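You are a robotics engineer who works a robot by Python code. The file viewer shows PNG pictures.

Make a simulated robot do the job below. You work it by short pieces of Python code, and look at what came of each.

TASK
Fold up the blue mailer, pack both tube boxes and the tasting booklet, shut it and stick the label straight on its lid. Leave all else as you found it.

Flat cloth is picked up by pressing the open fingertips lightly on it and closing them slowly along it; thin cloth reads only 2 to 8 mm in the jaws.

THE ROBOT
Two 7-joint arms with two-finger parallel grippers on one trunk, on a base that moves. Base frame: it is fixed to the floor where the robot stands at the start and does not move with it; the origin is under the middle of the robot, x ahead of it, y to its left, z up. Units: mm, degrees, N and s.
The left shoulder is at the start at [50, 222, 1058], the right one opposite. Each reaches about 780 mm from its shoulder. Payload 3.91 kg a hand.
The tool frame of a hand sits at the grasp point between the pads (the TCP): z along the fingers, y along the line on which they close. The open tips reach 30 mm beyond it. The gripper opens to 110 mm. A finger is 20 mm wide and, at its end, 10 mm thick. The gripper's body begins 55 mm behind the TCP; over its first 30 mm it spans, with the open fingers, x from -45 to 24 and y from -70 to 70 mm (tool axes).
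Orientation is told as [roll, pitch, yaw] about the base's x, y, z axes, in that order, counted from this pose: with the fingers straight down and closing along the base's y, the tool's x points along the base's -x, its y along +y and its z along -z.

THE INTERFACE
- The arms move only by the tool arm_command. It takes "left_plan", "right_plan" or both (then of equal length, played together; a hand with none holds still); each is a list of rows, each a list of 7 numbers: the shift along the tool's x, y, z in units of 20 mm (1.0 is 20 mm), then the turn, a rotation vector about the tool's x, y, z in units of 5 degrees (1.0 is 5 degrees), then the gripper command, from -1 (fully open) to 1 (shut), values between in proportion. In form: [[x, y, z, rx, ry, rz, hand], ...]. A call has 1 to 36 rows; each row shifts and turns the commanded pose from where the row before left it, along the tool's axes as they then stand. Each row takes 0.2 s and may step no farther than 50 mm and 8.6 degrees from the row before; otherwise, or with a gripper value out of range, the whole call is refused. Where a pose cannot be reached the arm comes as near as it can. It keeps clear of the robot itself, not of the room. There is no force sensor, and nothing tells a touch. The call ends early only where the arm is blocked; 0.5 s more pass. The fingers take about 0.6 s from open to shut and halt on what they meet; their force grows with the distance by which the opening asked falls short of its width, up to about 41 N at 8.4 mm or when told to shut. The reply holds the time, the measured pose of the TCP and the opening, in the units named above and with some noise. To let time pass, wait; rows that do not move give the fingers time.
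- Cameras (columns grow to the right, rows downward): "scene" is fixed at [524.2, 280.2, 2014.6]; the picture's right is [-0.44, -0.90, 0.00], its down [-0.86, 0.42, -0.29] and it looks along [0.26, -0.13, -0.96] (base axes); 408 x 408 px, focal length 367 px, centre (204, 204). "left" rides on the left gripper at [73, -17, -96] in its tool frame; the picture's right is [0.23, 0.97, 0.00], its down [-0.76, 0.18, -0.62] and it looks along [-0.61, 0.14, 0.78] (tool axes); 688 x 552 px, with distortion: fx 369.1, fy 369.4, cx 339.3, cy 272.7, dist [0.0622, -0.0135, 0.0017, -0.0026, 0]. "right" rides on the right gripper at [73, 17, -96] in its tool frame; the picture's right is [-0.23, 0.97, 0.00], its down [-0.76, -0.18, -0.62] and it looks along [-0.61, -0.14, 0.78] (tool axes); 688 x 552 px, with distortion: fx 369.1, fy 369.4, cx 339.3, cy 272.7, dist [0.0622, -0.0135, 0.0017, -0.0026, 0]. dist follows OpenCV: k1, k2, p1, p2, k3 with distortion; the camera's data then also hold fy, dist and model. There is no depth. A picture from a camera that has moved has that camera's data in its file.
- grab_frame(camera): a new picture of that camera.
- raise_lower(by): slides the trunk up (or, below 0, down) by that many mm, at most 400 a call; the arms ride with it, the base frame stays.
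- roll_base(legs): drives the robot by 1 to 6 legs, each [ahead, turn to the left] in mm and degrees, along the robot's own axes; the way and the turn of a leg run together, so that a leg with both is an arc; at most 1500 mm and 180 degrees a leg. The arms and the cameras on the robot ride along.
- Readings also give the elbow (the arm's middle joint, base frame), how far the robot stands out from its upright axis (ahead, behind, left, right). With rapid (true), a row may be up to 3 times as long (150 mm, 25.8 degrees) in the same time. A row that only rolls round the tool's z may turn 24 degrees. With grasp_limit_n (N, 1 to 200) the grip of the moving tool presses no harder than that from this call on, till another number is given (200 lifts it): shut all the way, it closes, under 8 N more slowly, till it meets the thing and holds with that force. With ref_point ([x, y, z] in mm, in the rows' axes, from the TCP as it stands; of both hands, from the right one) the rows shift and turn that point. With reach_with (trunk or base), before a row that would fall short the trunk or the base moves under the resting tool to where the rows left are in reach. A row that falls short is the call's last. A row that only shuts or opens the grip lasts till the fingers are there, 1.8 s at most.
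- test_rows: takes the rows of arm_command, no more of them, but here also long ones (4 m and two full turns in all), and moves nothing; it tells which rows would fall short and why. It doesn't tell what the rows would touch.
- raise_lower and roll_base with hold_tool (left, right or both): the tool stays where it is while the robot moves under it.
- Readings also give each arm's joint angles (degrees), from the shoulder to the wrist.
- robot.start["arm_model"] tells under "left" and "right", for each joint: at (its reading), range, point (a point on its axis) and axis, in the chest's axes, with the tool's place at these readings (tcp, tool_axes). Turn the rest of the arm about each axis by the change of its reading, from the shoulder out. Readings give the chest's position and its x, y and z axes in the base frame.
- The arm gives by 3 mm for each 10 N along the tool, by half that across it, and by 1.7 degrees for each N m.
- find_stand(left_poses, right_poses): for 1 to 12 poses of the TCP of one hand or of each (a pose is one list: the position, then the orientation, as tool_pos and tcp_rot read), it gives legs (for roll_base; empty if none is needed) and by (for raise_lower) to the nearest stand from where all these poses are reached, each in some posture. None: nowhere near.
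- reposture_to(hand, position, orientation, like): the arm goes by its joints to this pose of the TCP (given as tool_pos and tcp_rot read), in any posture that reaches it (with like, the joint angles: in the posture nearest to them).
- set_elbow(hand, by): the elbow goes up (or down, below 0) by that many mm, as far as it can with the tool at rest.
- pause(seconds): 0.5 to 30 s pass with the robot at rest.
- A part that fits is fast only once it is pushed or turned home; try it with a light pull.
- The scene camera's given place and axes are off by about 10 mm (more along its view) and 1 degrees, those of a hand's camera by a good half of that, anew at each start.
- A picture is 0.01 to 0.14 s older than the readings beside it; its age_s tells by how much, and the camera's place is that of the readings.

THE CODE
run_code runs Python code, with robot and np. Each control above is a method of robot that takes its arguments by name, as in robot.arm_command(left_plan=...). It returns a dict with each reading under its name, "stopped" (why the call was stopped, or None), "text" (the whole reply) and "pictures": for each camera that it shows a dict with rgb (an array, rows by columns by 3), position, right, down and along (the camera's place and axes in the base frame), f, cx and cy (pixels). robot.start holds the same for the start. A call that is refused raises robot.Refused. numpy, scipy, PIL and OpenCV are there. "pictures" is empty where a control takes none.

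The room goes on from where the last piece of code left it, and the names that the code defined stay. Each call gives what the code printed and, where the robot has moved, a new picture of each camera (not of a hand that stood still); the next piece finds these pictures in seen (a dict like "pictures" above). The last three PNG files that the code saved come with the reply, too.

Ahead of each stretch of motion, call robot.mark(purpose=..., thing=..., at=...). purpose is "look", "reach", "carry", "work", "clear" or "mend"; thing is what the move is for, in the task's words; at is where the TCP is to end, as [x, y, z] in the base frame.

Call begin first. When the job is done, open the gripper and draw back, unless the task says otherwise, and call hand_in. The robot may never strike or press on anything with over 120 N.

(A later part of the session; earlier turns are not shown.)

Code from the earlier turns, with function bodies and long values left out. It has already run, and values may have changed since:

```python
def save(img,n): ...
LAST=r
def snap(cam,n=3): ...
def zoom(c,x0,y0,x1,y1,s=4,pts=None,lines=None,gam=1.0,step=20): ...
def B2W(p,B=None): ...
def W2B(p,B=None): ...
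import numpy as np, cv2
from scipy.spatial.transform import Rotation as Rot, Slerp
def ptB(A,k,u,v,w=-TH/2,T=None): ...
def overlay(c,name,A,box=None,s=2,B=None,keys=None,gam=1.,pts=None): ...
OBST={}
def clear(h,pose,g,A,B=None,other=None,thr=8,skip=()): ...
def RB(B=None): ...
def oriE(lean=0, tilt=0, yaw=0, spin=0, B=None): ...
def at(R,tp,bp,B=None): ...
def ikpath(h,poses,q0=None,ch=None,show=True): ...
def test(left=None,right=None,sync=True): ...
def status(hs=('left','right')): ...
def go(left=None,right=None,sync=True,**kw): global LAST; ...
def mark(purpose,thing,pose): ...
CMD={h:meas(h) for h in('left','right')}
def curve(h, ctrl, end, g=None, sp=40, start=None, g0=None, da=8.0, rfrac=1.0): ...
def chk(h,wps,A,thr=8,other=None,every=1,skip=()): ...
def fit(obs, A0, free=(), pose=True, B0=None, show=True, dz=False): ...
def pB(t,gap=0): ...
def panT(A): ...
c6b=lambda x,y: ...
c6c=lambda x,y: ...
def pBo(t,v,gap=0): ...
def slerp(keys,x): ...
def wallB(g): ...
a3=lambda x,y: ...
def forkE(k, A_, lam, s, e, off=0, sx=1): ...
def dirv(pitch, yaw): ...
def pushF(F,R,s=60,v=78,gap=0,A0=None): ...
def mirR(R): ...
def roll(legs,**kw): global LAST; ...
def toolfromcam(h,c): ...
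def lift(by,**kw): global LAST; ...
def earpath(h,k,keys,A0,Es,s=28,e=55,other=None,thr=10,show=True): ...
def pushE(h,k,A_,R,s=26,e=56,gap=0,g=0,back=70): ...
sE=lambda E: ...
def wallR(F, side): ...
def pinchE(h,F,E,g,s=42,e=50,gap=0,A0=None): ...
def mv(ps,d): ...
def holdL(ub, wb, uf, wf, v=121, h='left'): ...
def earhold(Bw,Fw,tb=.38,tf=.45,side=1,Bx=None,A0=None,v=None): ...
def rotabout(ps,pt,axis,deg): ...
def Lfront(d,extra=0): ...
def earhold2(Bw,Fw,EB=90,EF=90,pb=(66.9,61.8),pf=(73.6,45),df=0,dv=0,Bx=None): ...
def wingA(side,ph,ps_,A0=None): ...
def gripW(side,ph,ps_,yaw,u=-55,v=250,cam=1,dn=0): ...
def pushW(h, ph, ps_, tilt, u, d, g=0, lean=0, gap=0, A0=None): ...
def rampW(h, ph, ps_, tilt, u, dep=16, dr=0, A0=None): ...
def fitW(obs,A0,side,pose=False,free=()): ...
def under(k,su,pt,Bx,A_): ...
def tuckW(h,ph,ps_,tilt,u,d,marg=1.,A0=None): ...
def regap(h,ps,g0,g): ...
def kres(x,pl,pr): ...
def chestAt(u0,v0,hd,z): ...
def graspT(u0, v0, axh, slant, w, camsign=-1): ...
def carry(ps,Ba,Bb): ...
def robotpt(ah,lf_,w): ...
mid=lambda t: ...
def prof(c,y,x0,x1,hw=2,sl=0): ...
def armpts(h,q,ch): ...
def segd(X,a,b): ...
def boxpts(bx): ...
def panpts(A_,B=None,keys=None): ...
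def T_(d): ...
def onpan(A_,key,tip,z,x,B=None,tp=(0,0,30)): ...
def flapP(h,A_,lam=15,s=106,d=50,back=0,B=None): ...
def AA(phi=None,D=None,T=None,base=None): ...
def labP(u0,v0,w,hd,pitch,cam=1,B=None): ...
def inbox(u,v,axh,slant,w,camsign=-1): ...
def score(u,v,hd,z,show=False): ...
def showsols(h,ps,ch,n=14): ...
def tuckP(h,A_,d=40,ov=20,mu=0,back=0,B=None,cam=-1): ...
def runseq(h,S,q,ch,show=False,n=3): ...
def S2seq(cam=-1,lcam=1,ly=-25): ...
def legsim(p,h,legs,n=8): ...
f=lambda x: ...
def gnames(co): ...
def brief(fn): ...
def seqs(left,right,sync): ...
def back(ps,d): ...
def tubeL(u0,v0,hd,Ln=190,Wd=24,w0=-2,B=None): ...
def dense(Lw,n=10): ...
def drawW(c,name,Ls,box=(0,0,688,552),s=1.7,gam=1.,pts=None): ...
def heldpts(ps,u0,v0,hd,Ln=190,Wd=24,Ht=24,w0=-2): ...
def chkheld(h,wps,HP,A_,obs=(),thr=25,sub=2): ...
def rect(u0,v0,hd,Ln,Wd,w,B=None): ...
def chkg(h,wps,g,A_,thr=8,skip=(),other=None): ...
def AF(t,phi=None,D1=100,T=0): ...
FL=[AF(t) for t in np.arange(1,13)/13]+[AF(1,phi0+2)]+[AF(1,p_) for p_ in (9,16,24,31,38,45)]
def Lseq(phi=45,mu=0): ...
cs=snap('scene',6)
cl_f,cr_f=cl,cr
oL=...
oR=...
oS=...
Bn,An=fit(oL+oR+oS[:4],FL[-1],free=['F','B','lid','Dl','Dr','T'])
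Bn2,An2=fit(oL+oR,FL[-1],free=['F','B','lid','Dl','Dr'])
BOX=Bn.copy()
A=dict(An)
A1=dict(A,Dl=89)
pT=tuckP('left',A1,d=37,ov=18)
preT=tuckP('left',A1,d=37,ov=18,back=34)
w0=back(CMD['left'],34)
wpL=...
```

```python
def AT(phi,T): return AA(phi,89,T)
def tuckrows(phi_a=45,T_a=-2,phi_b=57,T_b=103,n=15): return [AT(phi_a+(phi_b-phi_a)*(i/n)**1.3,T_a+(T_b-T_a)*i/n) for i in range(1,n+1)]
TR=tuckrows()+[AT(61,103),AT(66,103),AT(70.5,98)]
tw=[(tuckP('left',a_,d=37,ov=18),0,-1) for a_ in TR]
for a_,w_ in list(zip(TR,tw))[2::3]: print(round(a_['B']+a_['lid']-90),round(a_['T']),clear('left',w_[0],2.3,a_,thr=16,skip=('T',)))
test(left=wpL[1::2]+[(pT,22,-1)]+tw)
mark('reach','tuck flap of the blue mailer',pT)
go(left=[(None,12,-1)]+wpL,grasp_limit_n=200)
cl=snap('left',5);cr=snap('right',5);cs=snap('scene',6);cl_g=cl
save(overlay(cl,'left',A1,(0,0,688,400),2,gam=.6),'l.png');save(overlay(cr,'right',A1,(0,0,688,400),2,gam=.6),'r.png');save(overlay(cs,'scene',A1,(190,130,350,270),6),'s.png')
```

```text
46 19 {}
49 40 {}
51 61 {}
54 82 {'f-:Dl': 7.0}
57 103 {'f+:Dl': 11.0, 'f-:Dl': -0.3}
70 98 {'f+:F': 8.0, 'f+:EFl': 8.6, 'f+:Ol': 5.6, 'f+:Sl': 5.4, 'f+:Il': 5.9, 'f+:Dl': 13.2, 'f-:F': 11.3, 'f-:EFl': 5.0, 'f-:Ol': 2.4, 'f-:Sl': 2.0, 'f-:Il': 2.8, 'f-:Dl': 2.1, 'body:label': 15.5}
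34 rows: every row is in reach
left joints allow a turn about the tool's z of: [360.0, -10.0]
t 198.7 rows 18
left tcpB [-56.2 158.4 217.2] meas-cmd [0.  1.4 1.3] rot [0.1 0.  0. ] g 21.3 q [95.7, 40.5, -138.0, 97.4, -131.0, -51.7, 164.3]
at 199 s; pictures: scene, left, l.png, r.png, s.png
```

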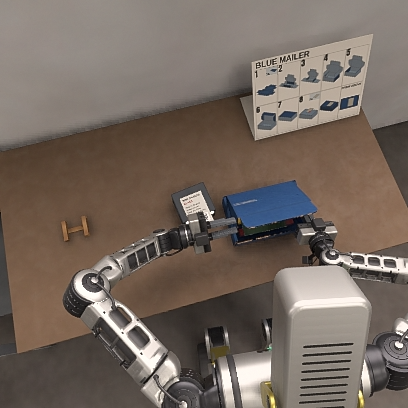

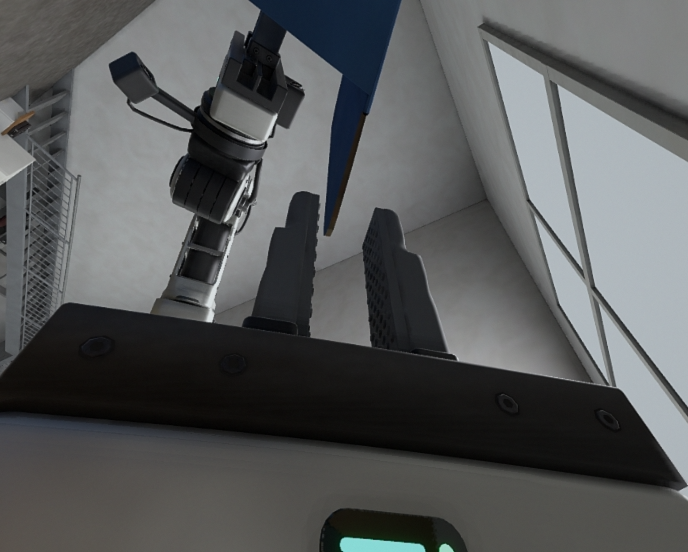

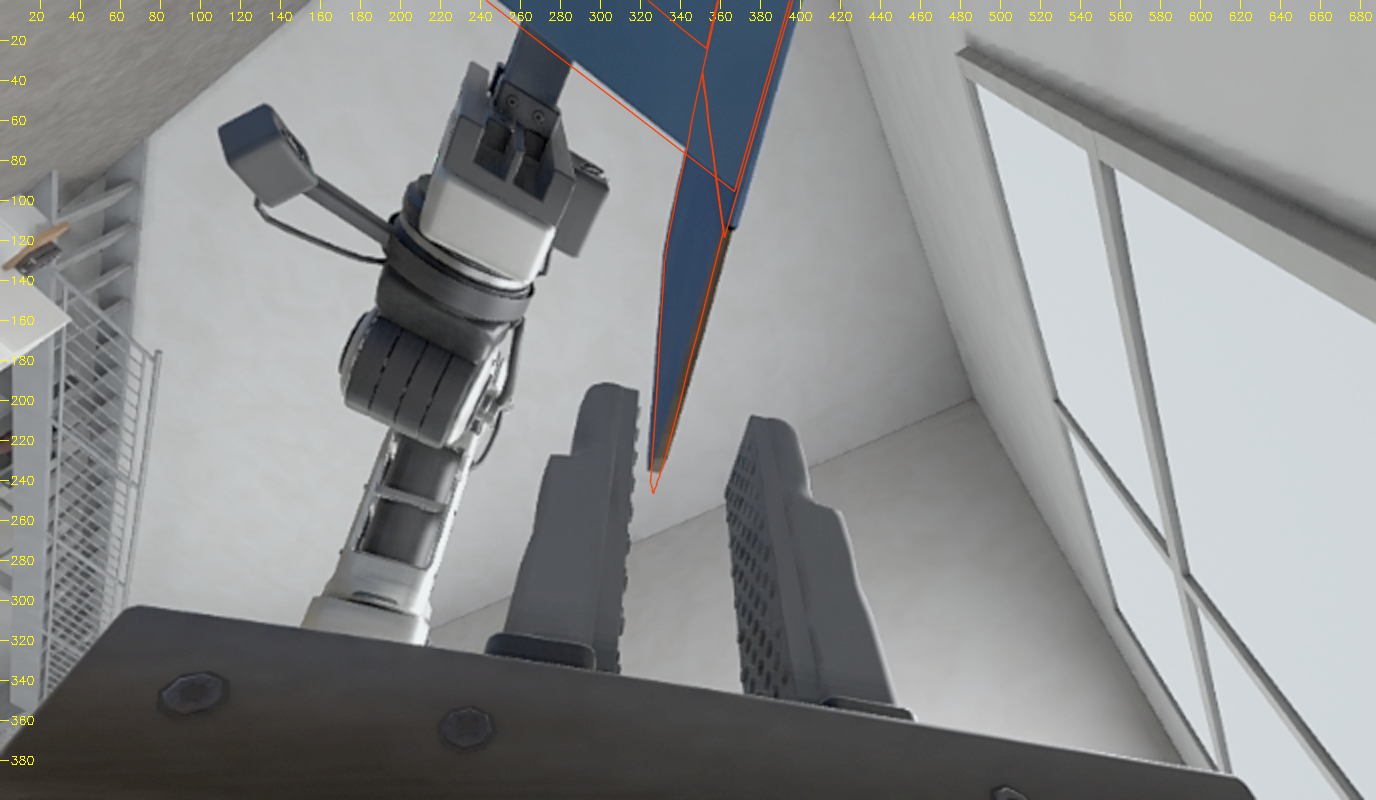

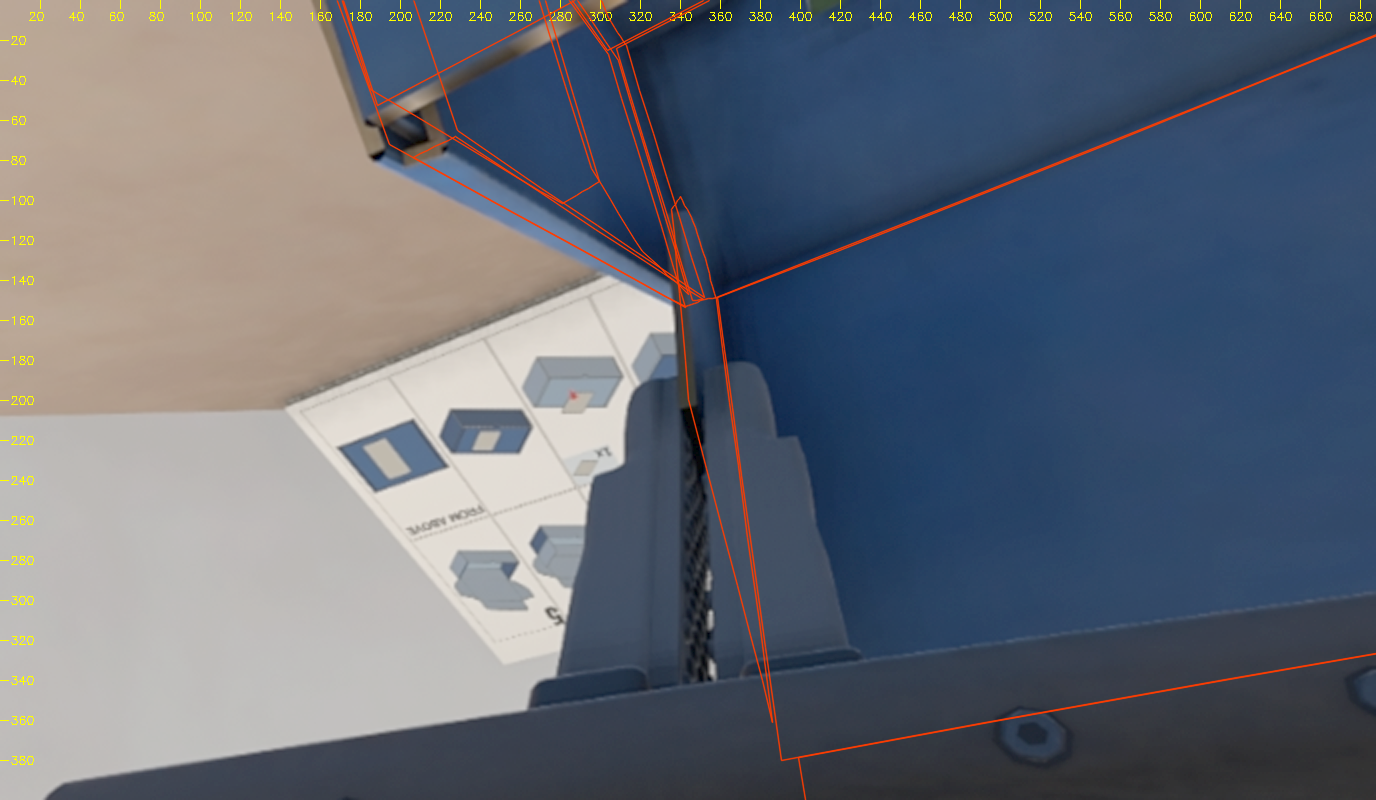

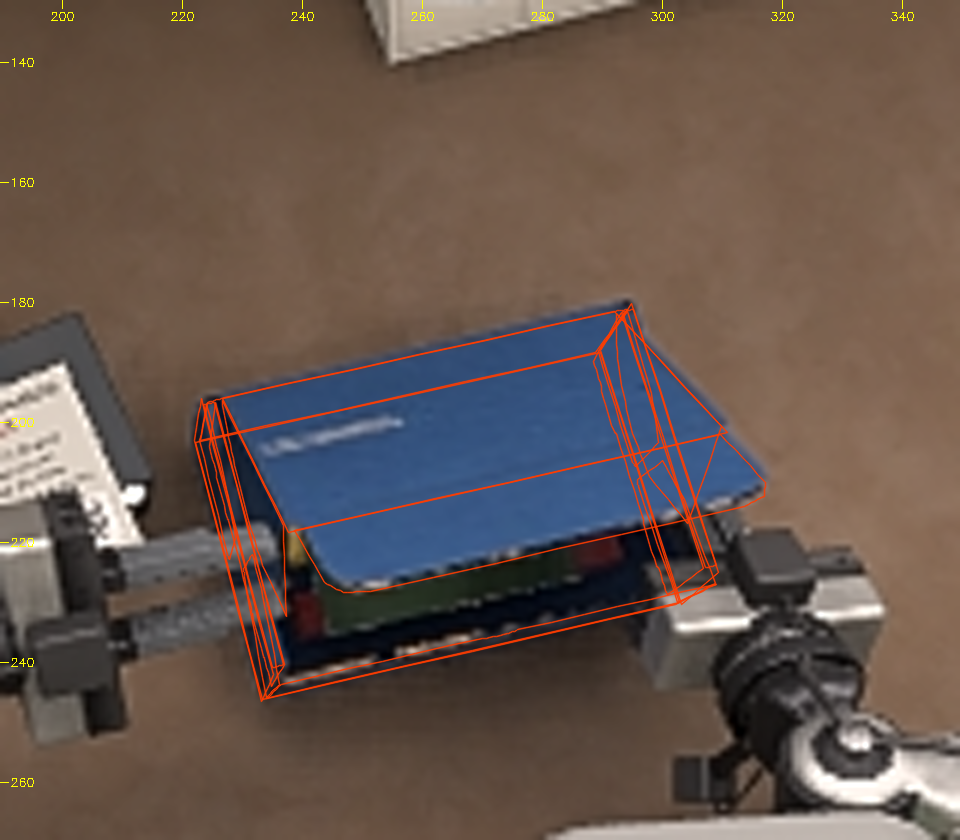

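```python
go(left=[(back(pT,15),18,-1),(pT,14,-1)])
cl=snap('left',5);cl_h=cl
save(np.hstack([zoom(cl_g,280,0,440,280,4,gam=.55,step=10),zoom(cl_h,280,0,440,280,4,gam=.55,step=10)]),'l.png');save(overlay(cl,'left',A1,(200,0,500,340),3,gam=.6),'l2.png')
```

```text
left joints allow a turn about the tool's z of: [360.0, -10.0]
t 199.7 rows 2
left tcpB [-55.4 126.5 216.7] meas-cmd [0.9 3.5 0.8] rot [ 0.1 -0.  -0.2] g 14.3 q [93.6, 36.3, -134.7, 96.7, -127.7, -48.4, 162.3]
at 200 s; pictures: scene, left, l.png, l2.png
```

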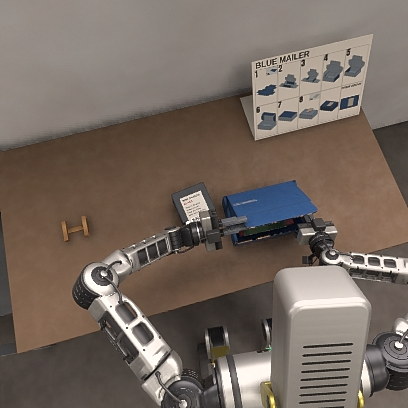

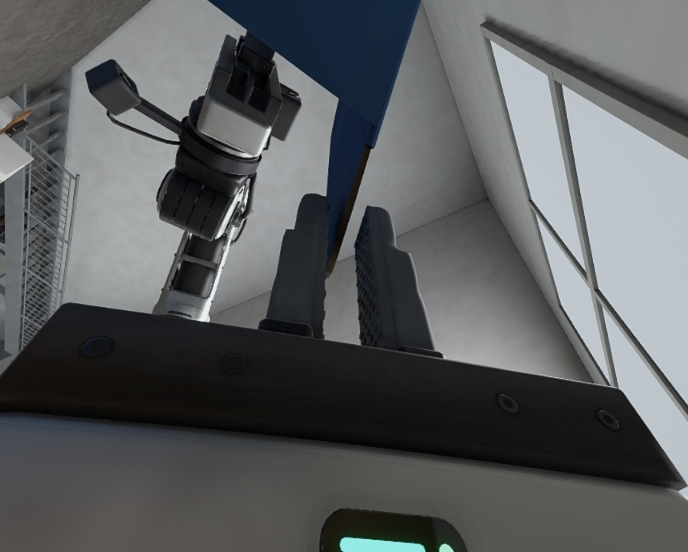

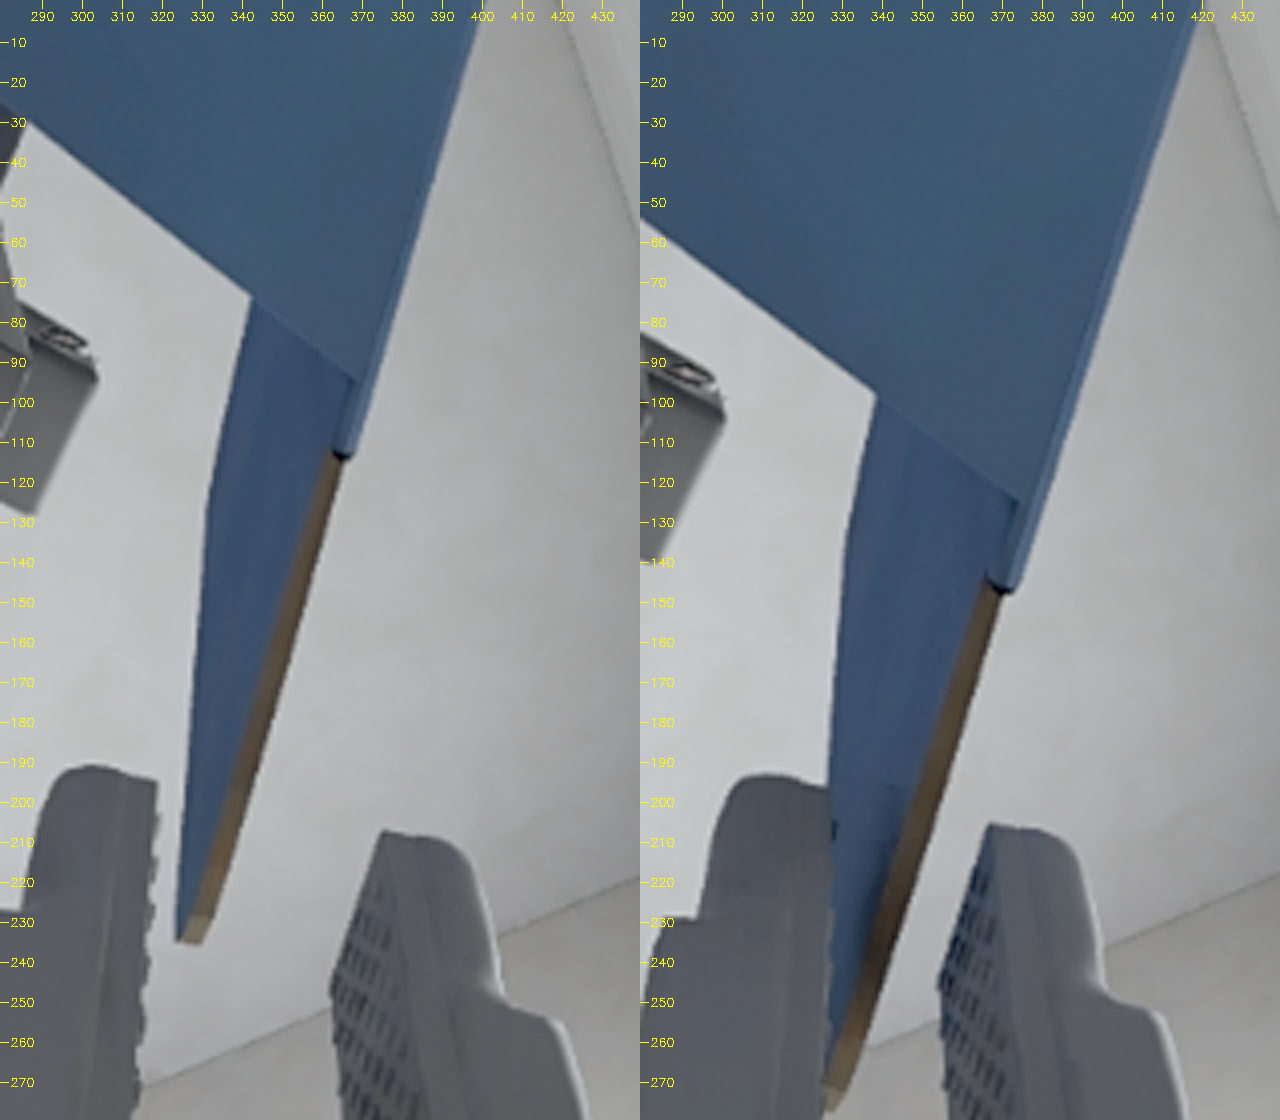

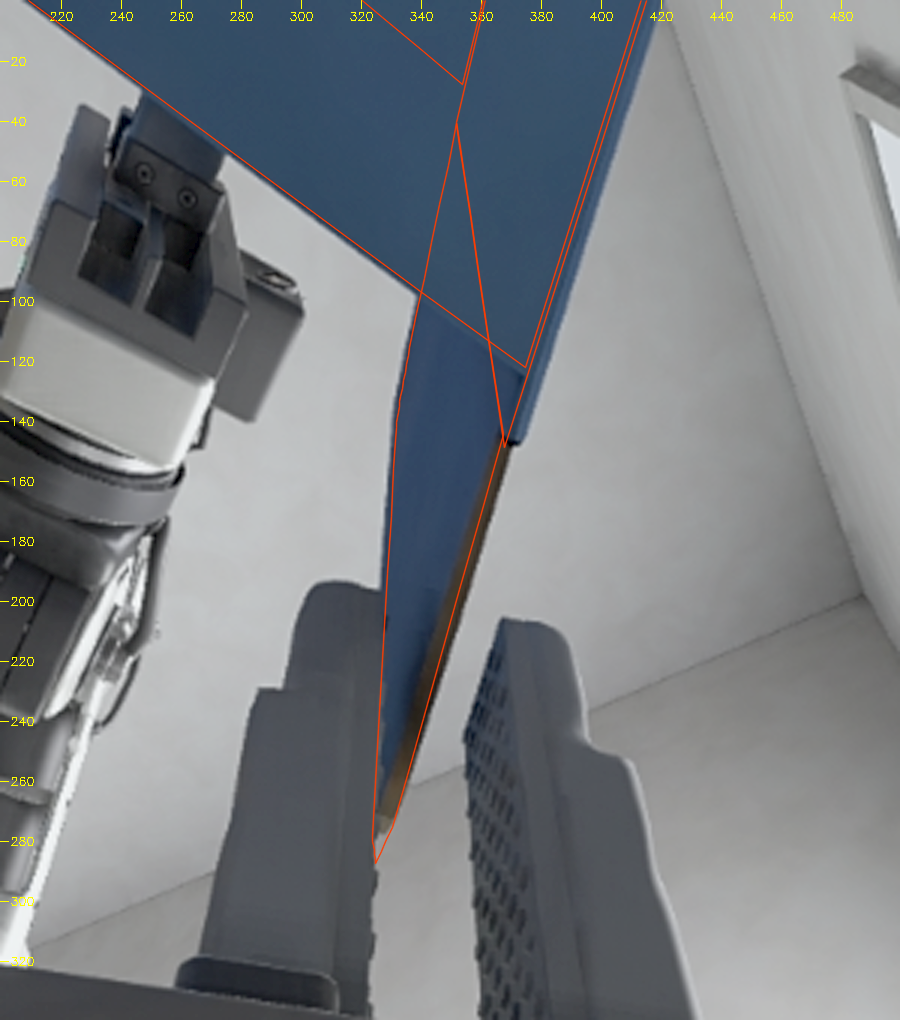

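```python
OV=21
pT=tuckP('left',A1,d=37,ov=OV)
tw=[(tuckP('left',a_,d=37,ov=OV),0,-1) for a_ in TR]
Rpress=oriE(38,0,0,0)
print('R now',(RB().T@CMD['right'][1]).round(2).tolist(),'press',(RB().T@Rpress).round(2).tolist())
sbR=at(slerp(CMD['right'][1],Rpress,.6) if True else None,(0,0,30),[-112,-150,178])
w0=back(CMD['right'],34)
wpR=[(back(CMD['right'],12),12,-1),(w0,12,-1)]+curve('right',[B2W([-110,-125,165])],sbR,0,sp=40,start=w0,g0=12)
chk('right',wpR,dict(A1,Dr=89),thr=14)
for a_ in TR[::2]:
    c_=clear('right',sbR,0,a_,thr=25)
    if c_: print(round(a_['T']),c_)
test(right=wpR)
```

```text
R now [[-0.49, 0.12, 0.86], [0.17, 0.98, -0.05], [-0.86, 0.12, -0.5]] press [[-0.79, 0.0, 0.62], [-0.0, 1.0, 0.0], [-0.62, 0.0, -0.79]]
Traceback (most recent call last):
  File "code191", line 6, in <module>
    sbR=at(slerp(CMD['right'][1],Rpress,.6) if True else None,(0,0,30),[-112,-150,178])
           ~~~~~^^^^^^^^^^^^^^^^^^^^^^^^^^^
TypeError: slerp() takes 2 positional arguments but 3 were given
at 200 s; pictures: none, as the robot has not moved
```

```python
def rmix(Ra,Rb,f_): return Slerp([0,1],Rot.from_matrix([Ra,Rb]))(f_).as_matrix()
sbR=at(rmix(CMD['right'][1],Rpress,.6),(0,0,30),[-112,-150,178])
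w0=back(CMD['right'],34)
wpR=[(back(CMD['right'],12),12,-1),(w0,12,-1)]+curve('right',[B2W([-110,-125,165])],sbR,0,sp=40,start=w0,g0=12)
chk('right',wpR,dict(A1,Dr=89),thr=14)
for a_ in TR[::2]:
    c_=clear('right',sbR,0,a_,thr=25)
    if c_: print(round(a_['T']),c_)
test(right=wpR)
```

```text
right 0 {'f+:Dr': 11.4, 'f-:Dr': -4.7}
  right 1 {'f-:Dr': 10.6}
4 rows: right hand would fall short: row 4 (row 4: joint 4 at its end (1 is at the shoulder); short by 15.0 mm and 2.0 degrees; the last pose is in reach with the trunk moved by -200.0 mm; with reach_with the robot looks for a place from which the rows are in reach)
at 200 s; pictures: scene
```

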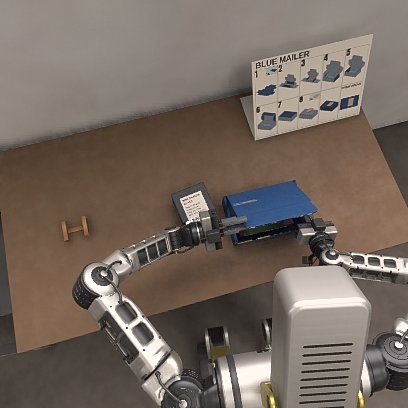

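```python
Rpress=oriE(30,0,0,0)
sbR=at(rmix(CMD['right'][1],Rpress,.75),(0,0,30),[-58,-190,160])
wpR=[(back(CMD['right'],12),12,-1),(w0,12,-1)]+curve('right',[B2W([-92,-165,150])],sbR,0,sp=40,start=w0,g0=12)
chk('right',wpR,dict(A1,Dr=89),thr=14)
for a_ in TR[::2]:
    c_=clear('right',sbR,0,a_,thr=25)
    if c_: print(round(a_['T']),c_)
test(right=wpR)
```

```text
right 0 {'f+:Dr': 11.4, 'f-:Dr': -4.7}
  right 1 {'f-:Dr': 10.6}
  right 3 {'body:T': 12.1}
5 rows: every row is in reach
at 200 s; pictures: scene
```

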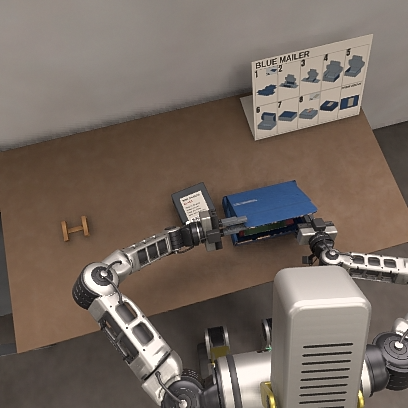

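```python
wpR=[(back(CMD['right'],12),12,-1),(w0,12,-1)]+curve('right',[B2W([-98,-190,138])],sbR,0,sp=40,start=w0,g0=12)
chk('right',wpR[2:],dict(A1,Dr=89),thr=18);test(right=wpR)
mark('work','tuck flap of the blue mailer',pT)
go(left=[(pT,10,-1),(None,0,-1)],grasp_limit_n=15)
if 1<LAST['left_grip_width']<3.5:
    mark('clear','right dust flap of the blue mailer',sbR)
    go(right=[(None,12,-1)]+wpR,grasp_limit_n=200)
A1['Dr']=89
cl=snap('left',5);cr=snap('right',5);cs=snap('scene',6)
save(overlay(cl,'left',A1,(200,0,500,340),3,gam=.6),'l2.png');save(overlay(cr,'right',A1,(0,0,688,400),2,gam=.6),'r.png');save(overlay(cs,'scene',A1,(190,130,350,270),6),'s.png');status()
```

```text
right 0 {'f+:Dr': 16.9}
5 rows: every row is in reach
left joints allow a turn about the tool's z of: [360.0, -10.0]
t 200.6 rows 2
left tcpB [-57.5 122.  216.9] meas-cmd [-1.3  2.   1. ] rot [ 0.1 -0.2 -0.2] g 2.1 q [93.4, 36.0, -134.4, 96.7, -127.3, -48.1, 161.9]
right joints allow a turn about the tool's z of: [110.0, -240.0]
t 202.6 rows 6
right tcpB [ -75.9 -190.1  185. ] meas-cmd [ 0.4 -0.2  1.2] rot [ 0.  -0.1 -0.1] g 0.0 q [69.7, 77.2, -84.7, 127.5, 45.9, -57.9, 60.8]
left tcpB [-57.7 122.1 217.2] meas-cmd [-1.5  2.1  1.3] rot [-0.1 -0.2 -0.2] g 2.0 q [93.3, 36.0, -134.4, 96.6, -127.3, -48.2, 161.8]
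right tcpB [ -75.9 -190.1  185. ] meas-cmd [ 0.4 -0.2  1.2] rot [ 0.  -0.1 -0.1] g 0.0 q [69.7, 77.2, -84.7, 127.5, 45.9, -57.9, 60.8]
at 203 s; pictures: scene, right, left, l2.png, r.png, s.png
```

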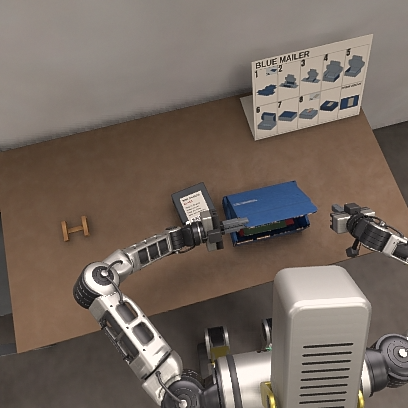

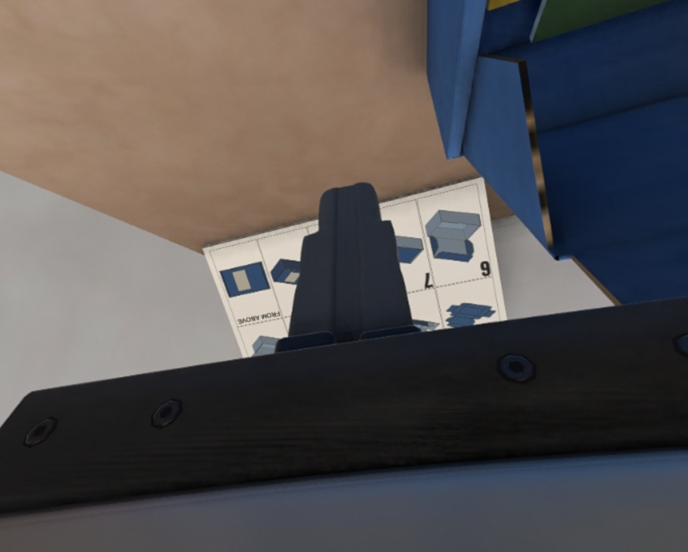

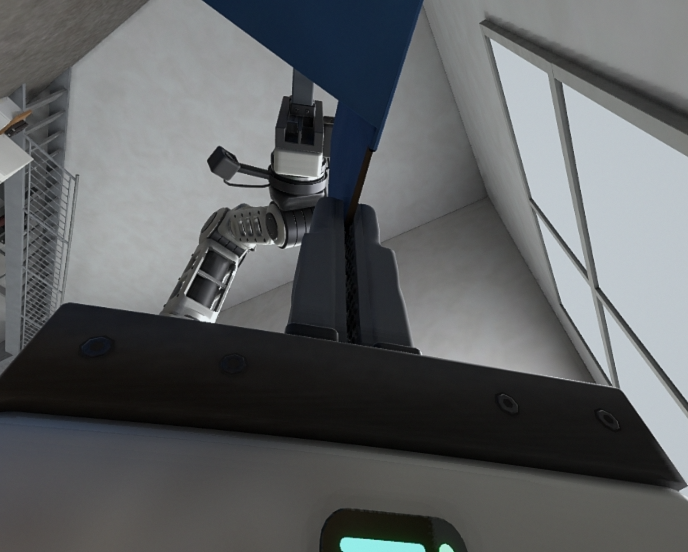

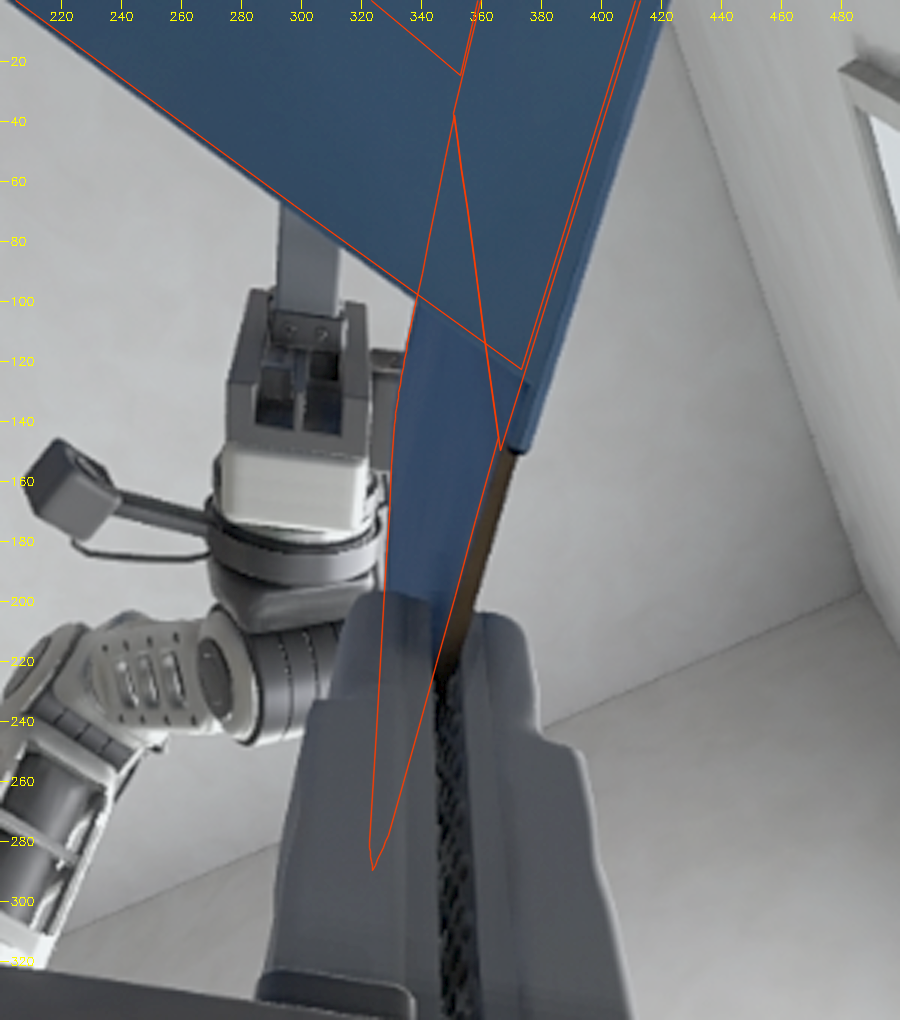

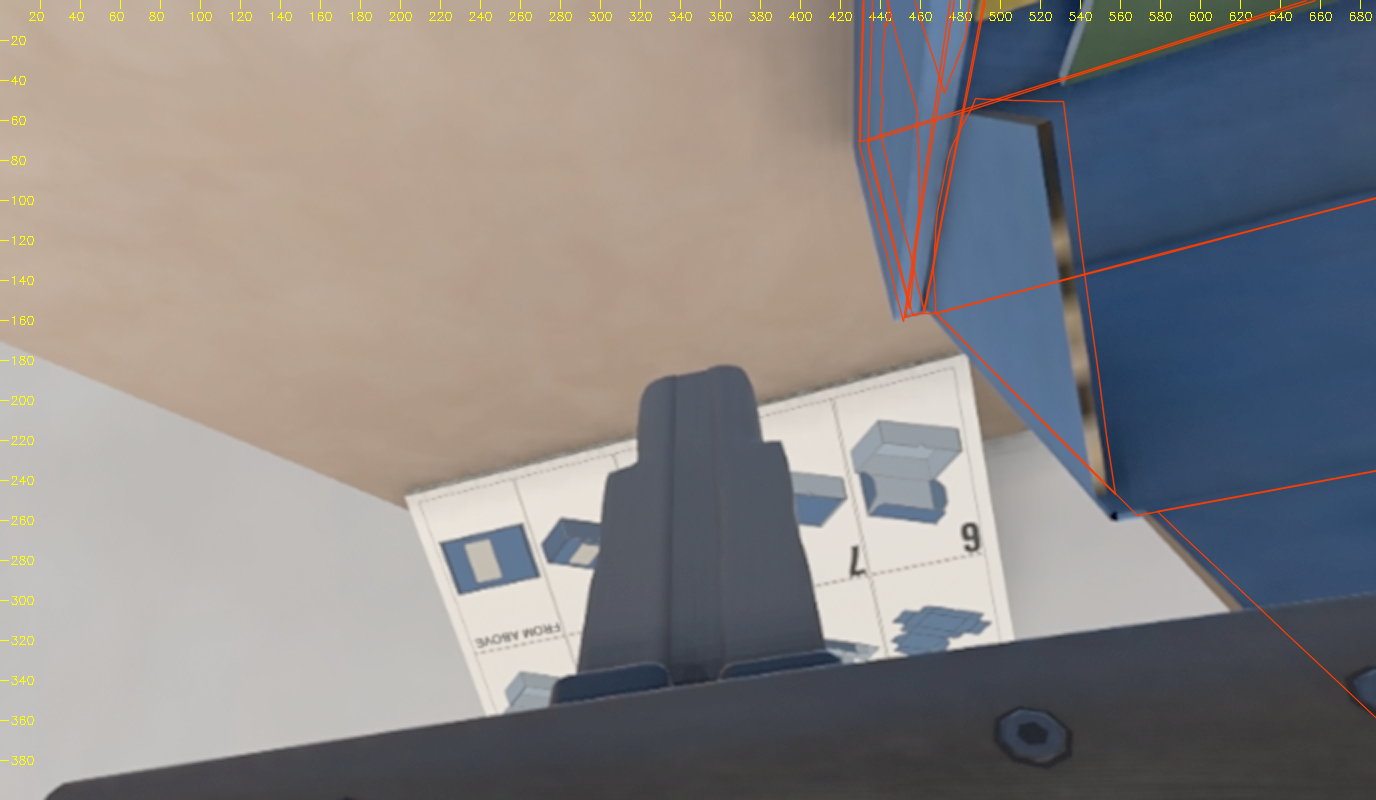

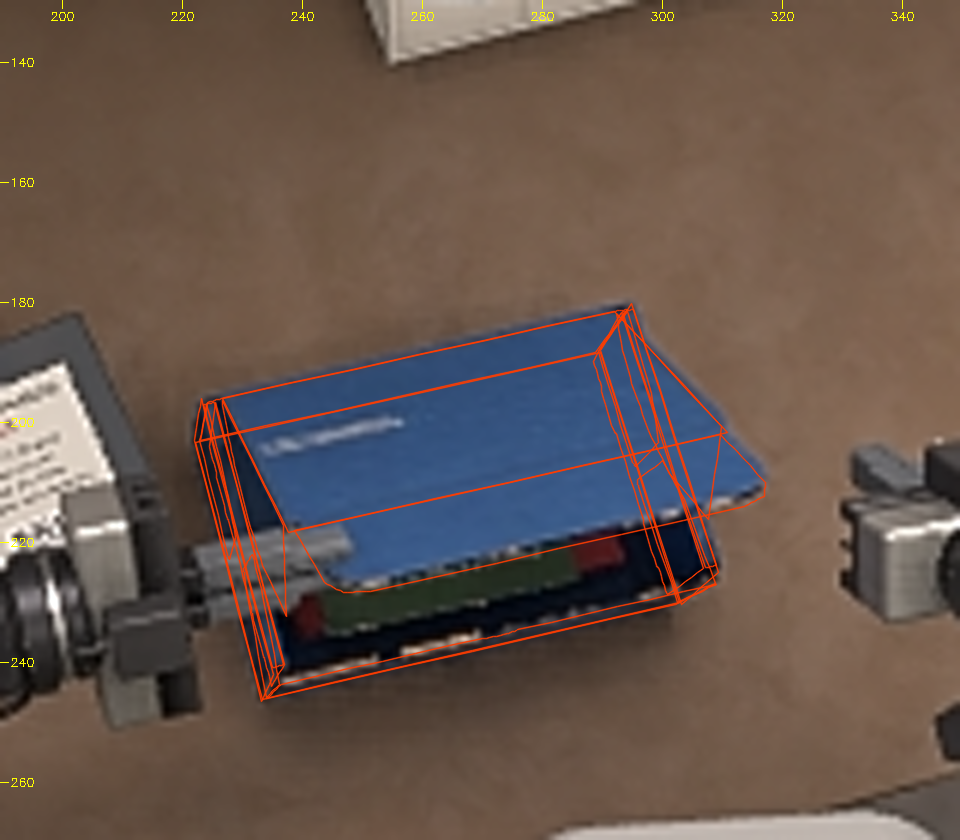

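```python
TR=tuckrows(45,-2,60,102,15)
tw=[(tuckP('left',a_,d=37,ov=OV),0,-1) for a_ in TR]
mark('work','tuck flap of the blue mailer',tw[-1][0])
go(left=tw)
A2=TR[-1]
cl=snap('left',5);cr=snap('right',5);cs=snap('scene',6);cl_i,cr_i=cl,cr
save(overlay(cl,'left',A2,(100,0,600,360),2.6,gam=.6),'l2.png');save(overlay(cr,'right',A2,(288,0,688,330),3,gam=.6),'r.png');save(overlay(cs,'scene',A2,(190,130,350,270),6),'s.png')
```

```text
left joints allow a turn about the tool's z of: [230.0, -140.0]
t 206.1 rows 15
left tcpB [-68.8 123.  122.3] meas-cmd [-1.2  3.   0.6] rot [ 0.1  0.2 -0.5] g 2.3 q [68.7, 36.6, -116.7, 84.2, -147.0, -46.9, 47.8]
at 206 s; pictures: scene, left, l2.png, r.png, s.png
```

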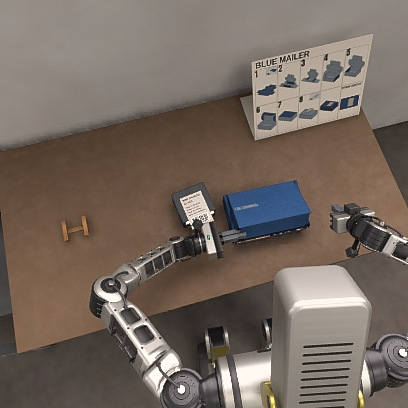

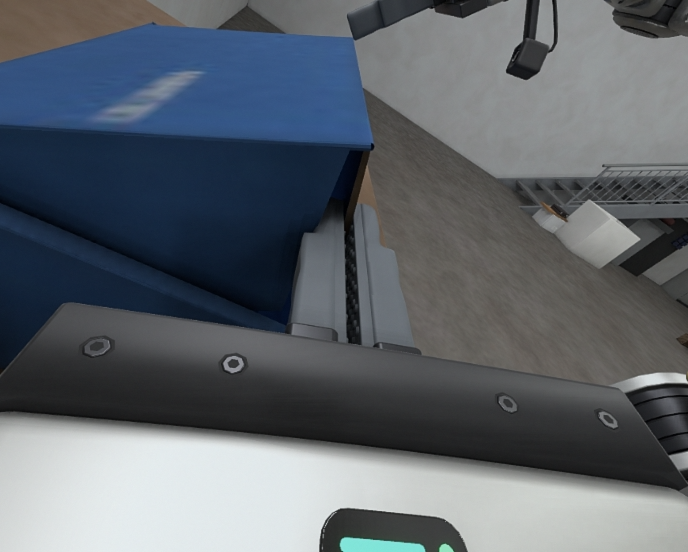

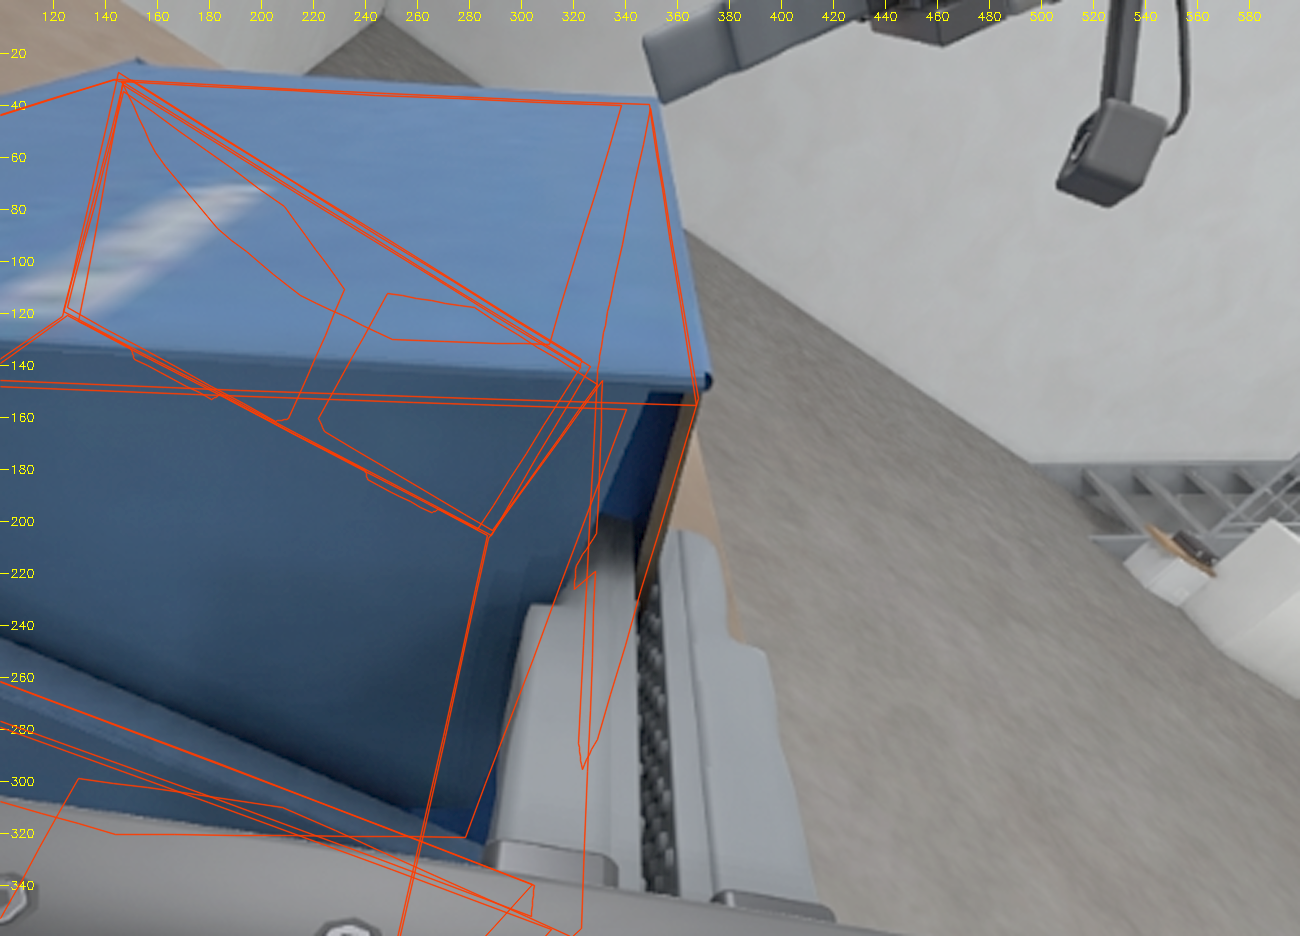

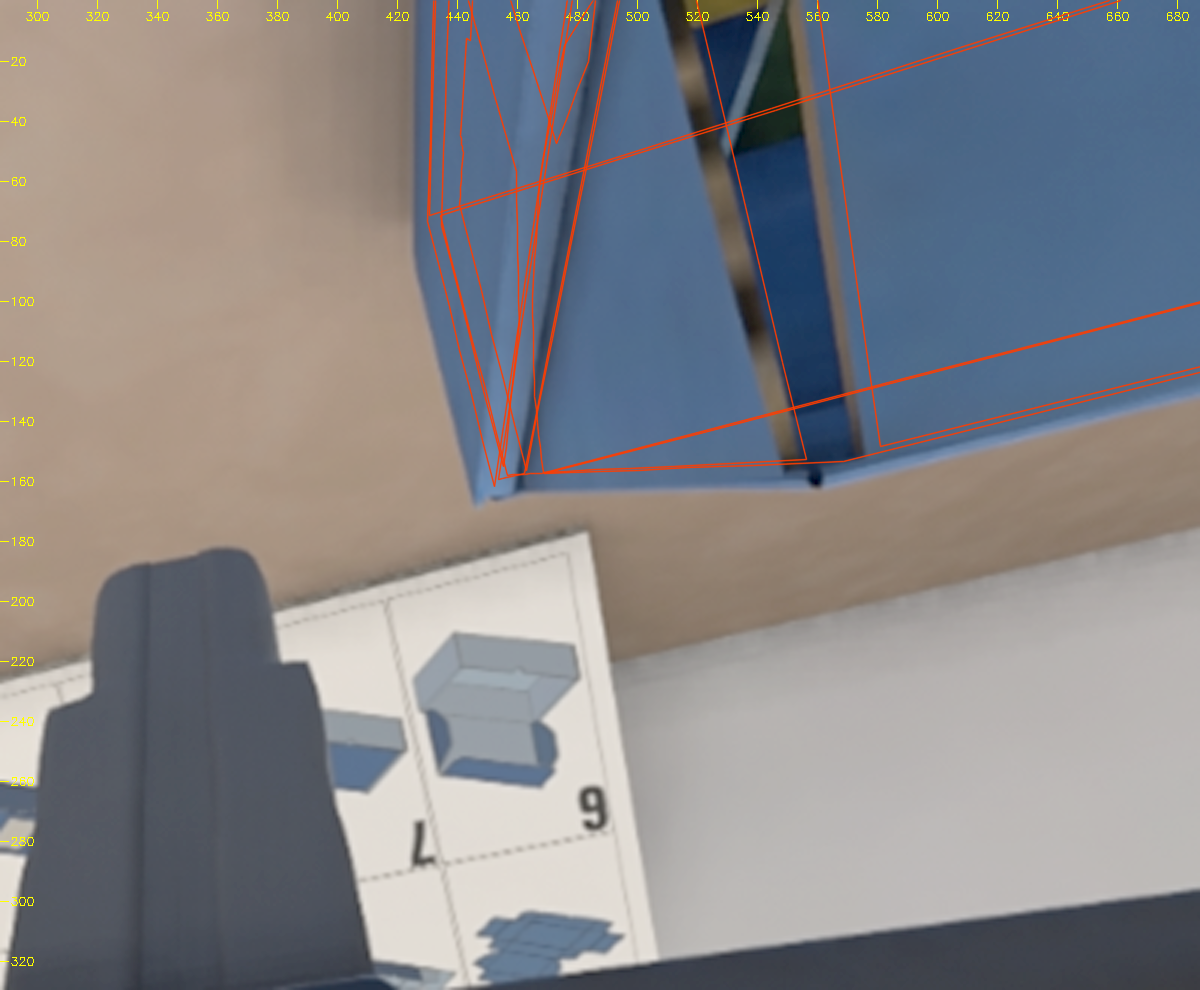

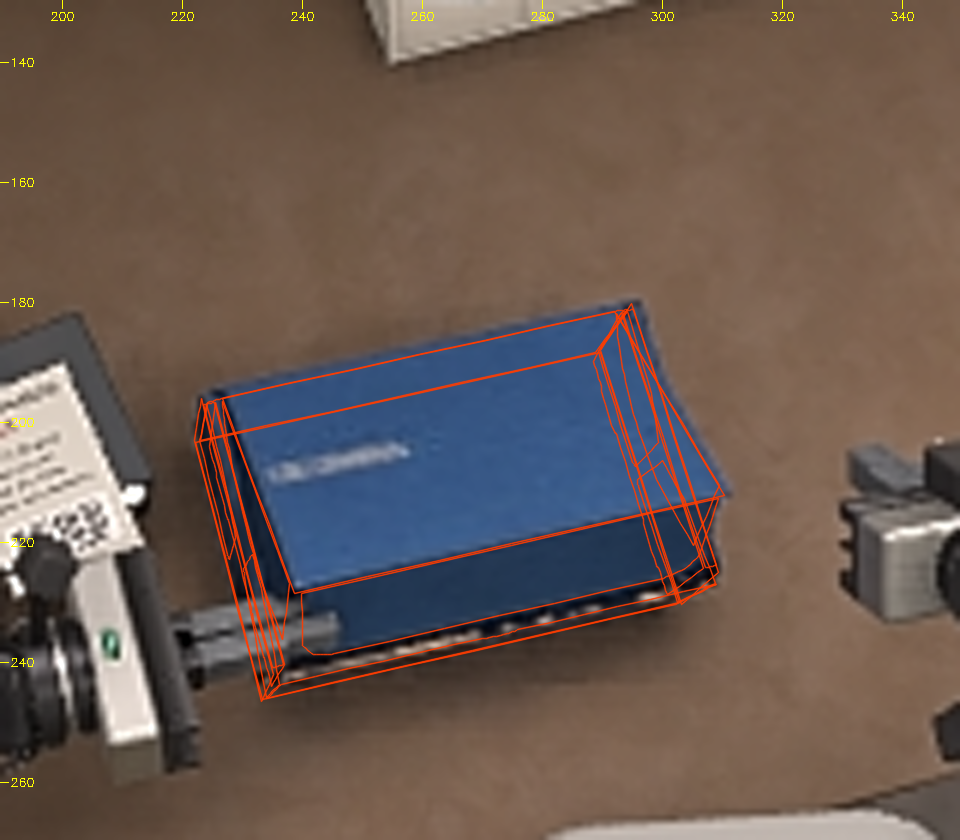

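```python
cs=snap('scene',16);cs_i=cs
save(zoom(cs,215,170,325,255,12,gam=.6,step=5),'s.png');save(zoom(cl_i,0,0,420,360,3,gam=.5,step=20),'l.png');save(zoom(cr_i,400,0,688,200,4.5,gam=.55,step=10),'r.png')
```

```text
at 206 s; pictures: s.png, l.png, r.png
```

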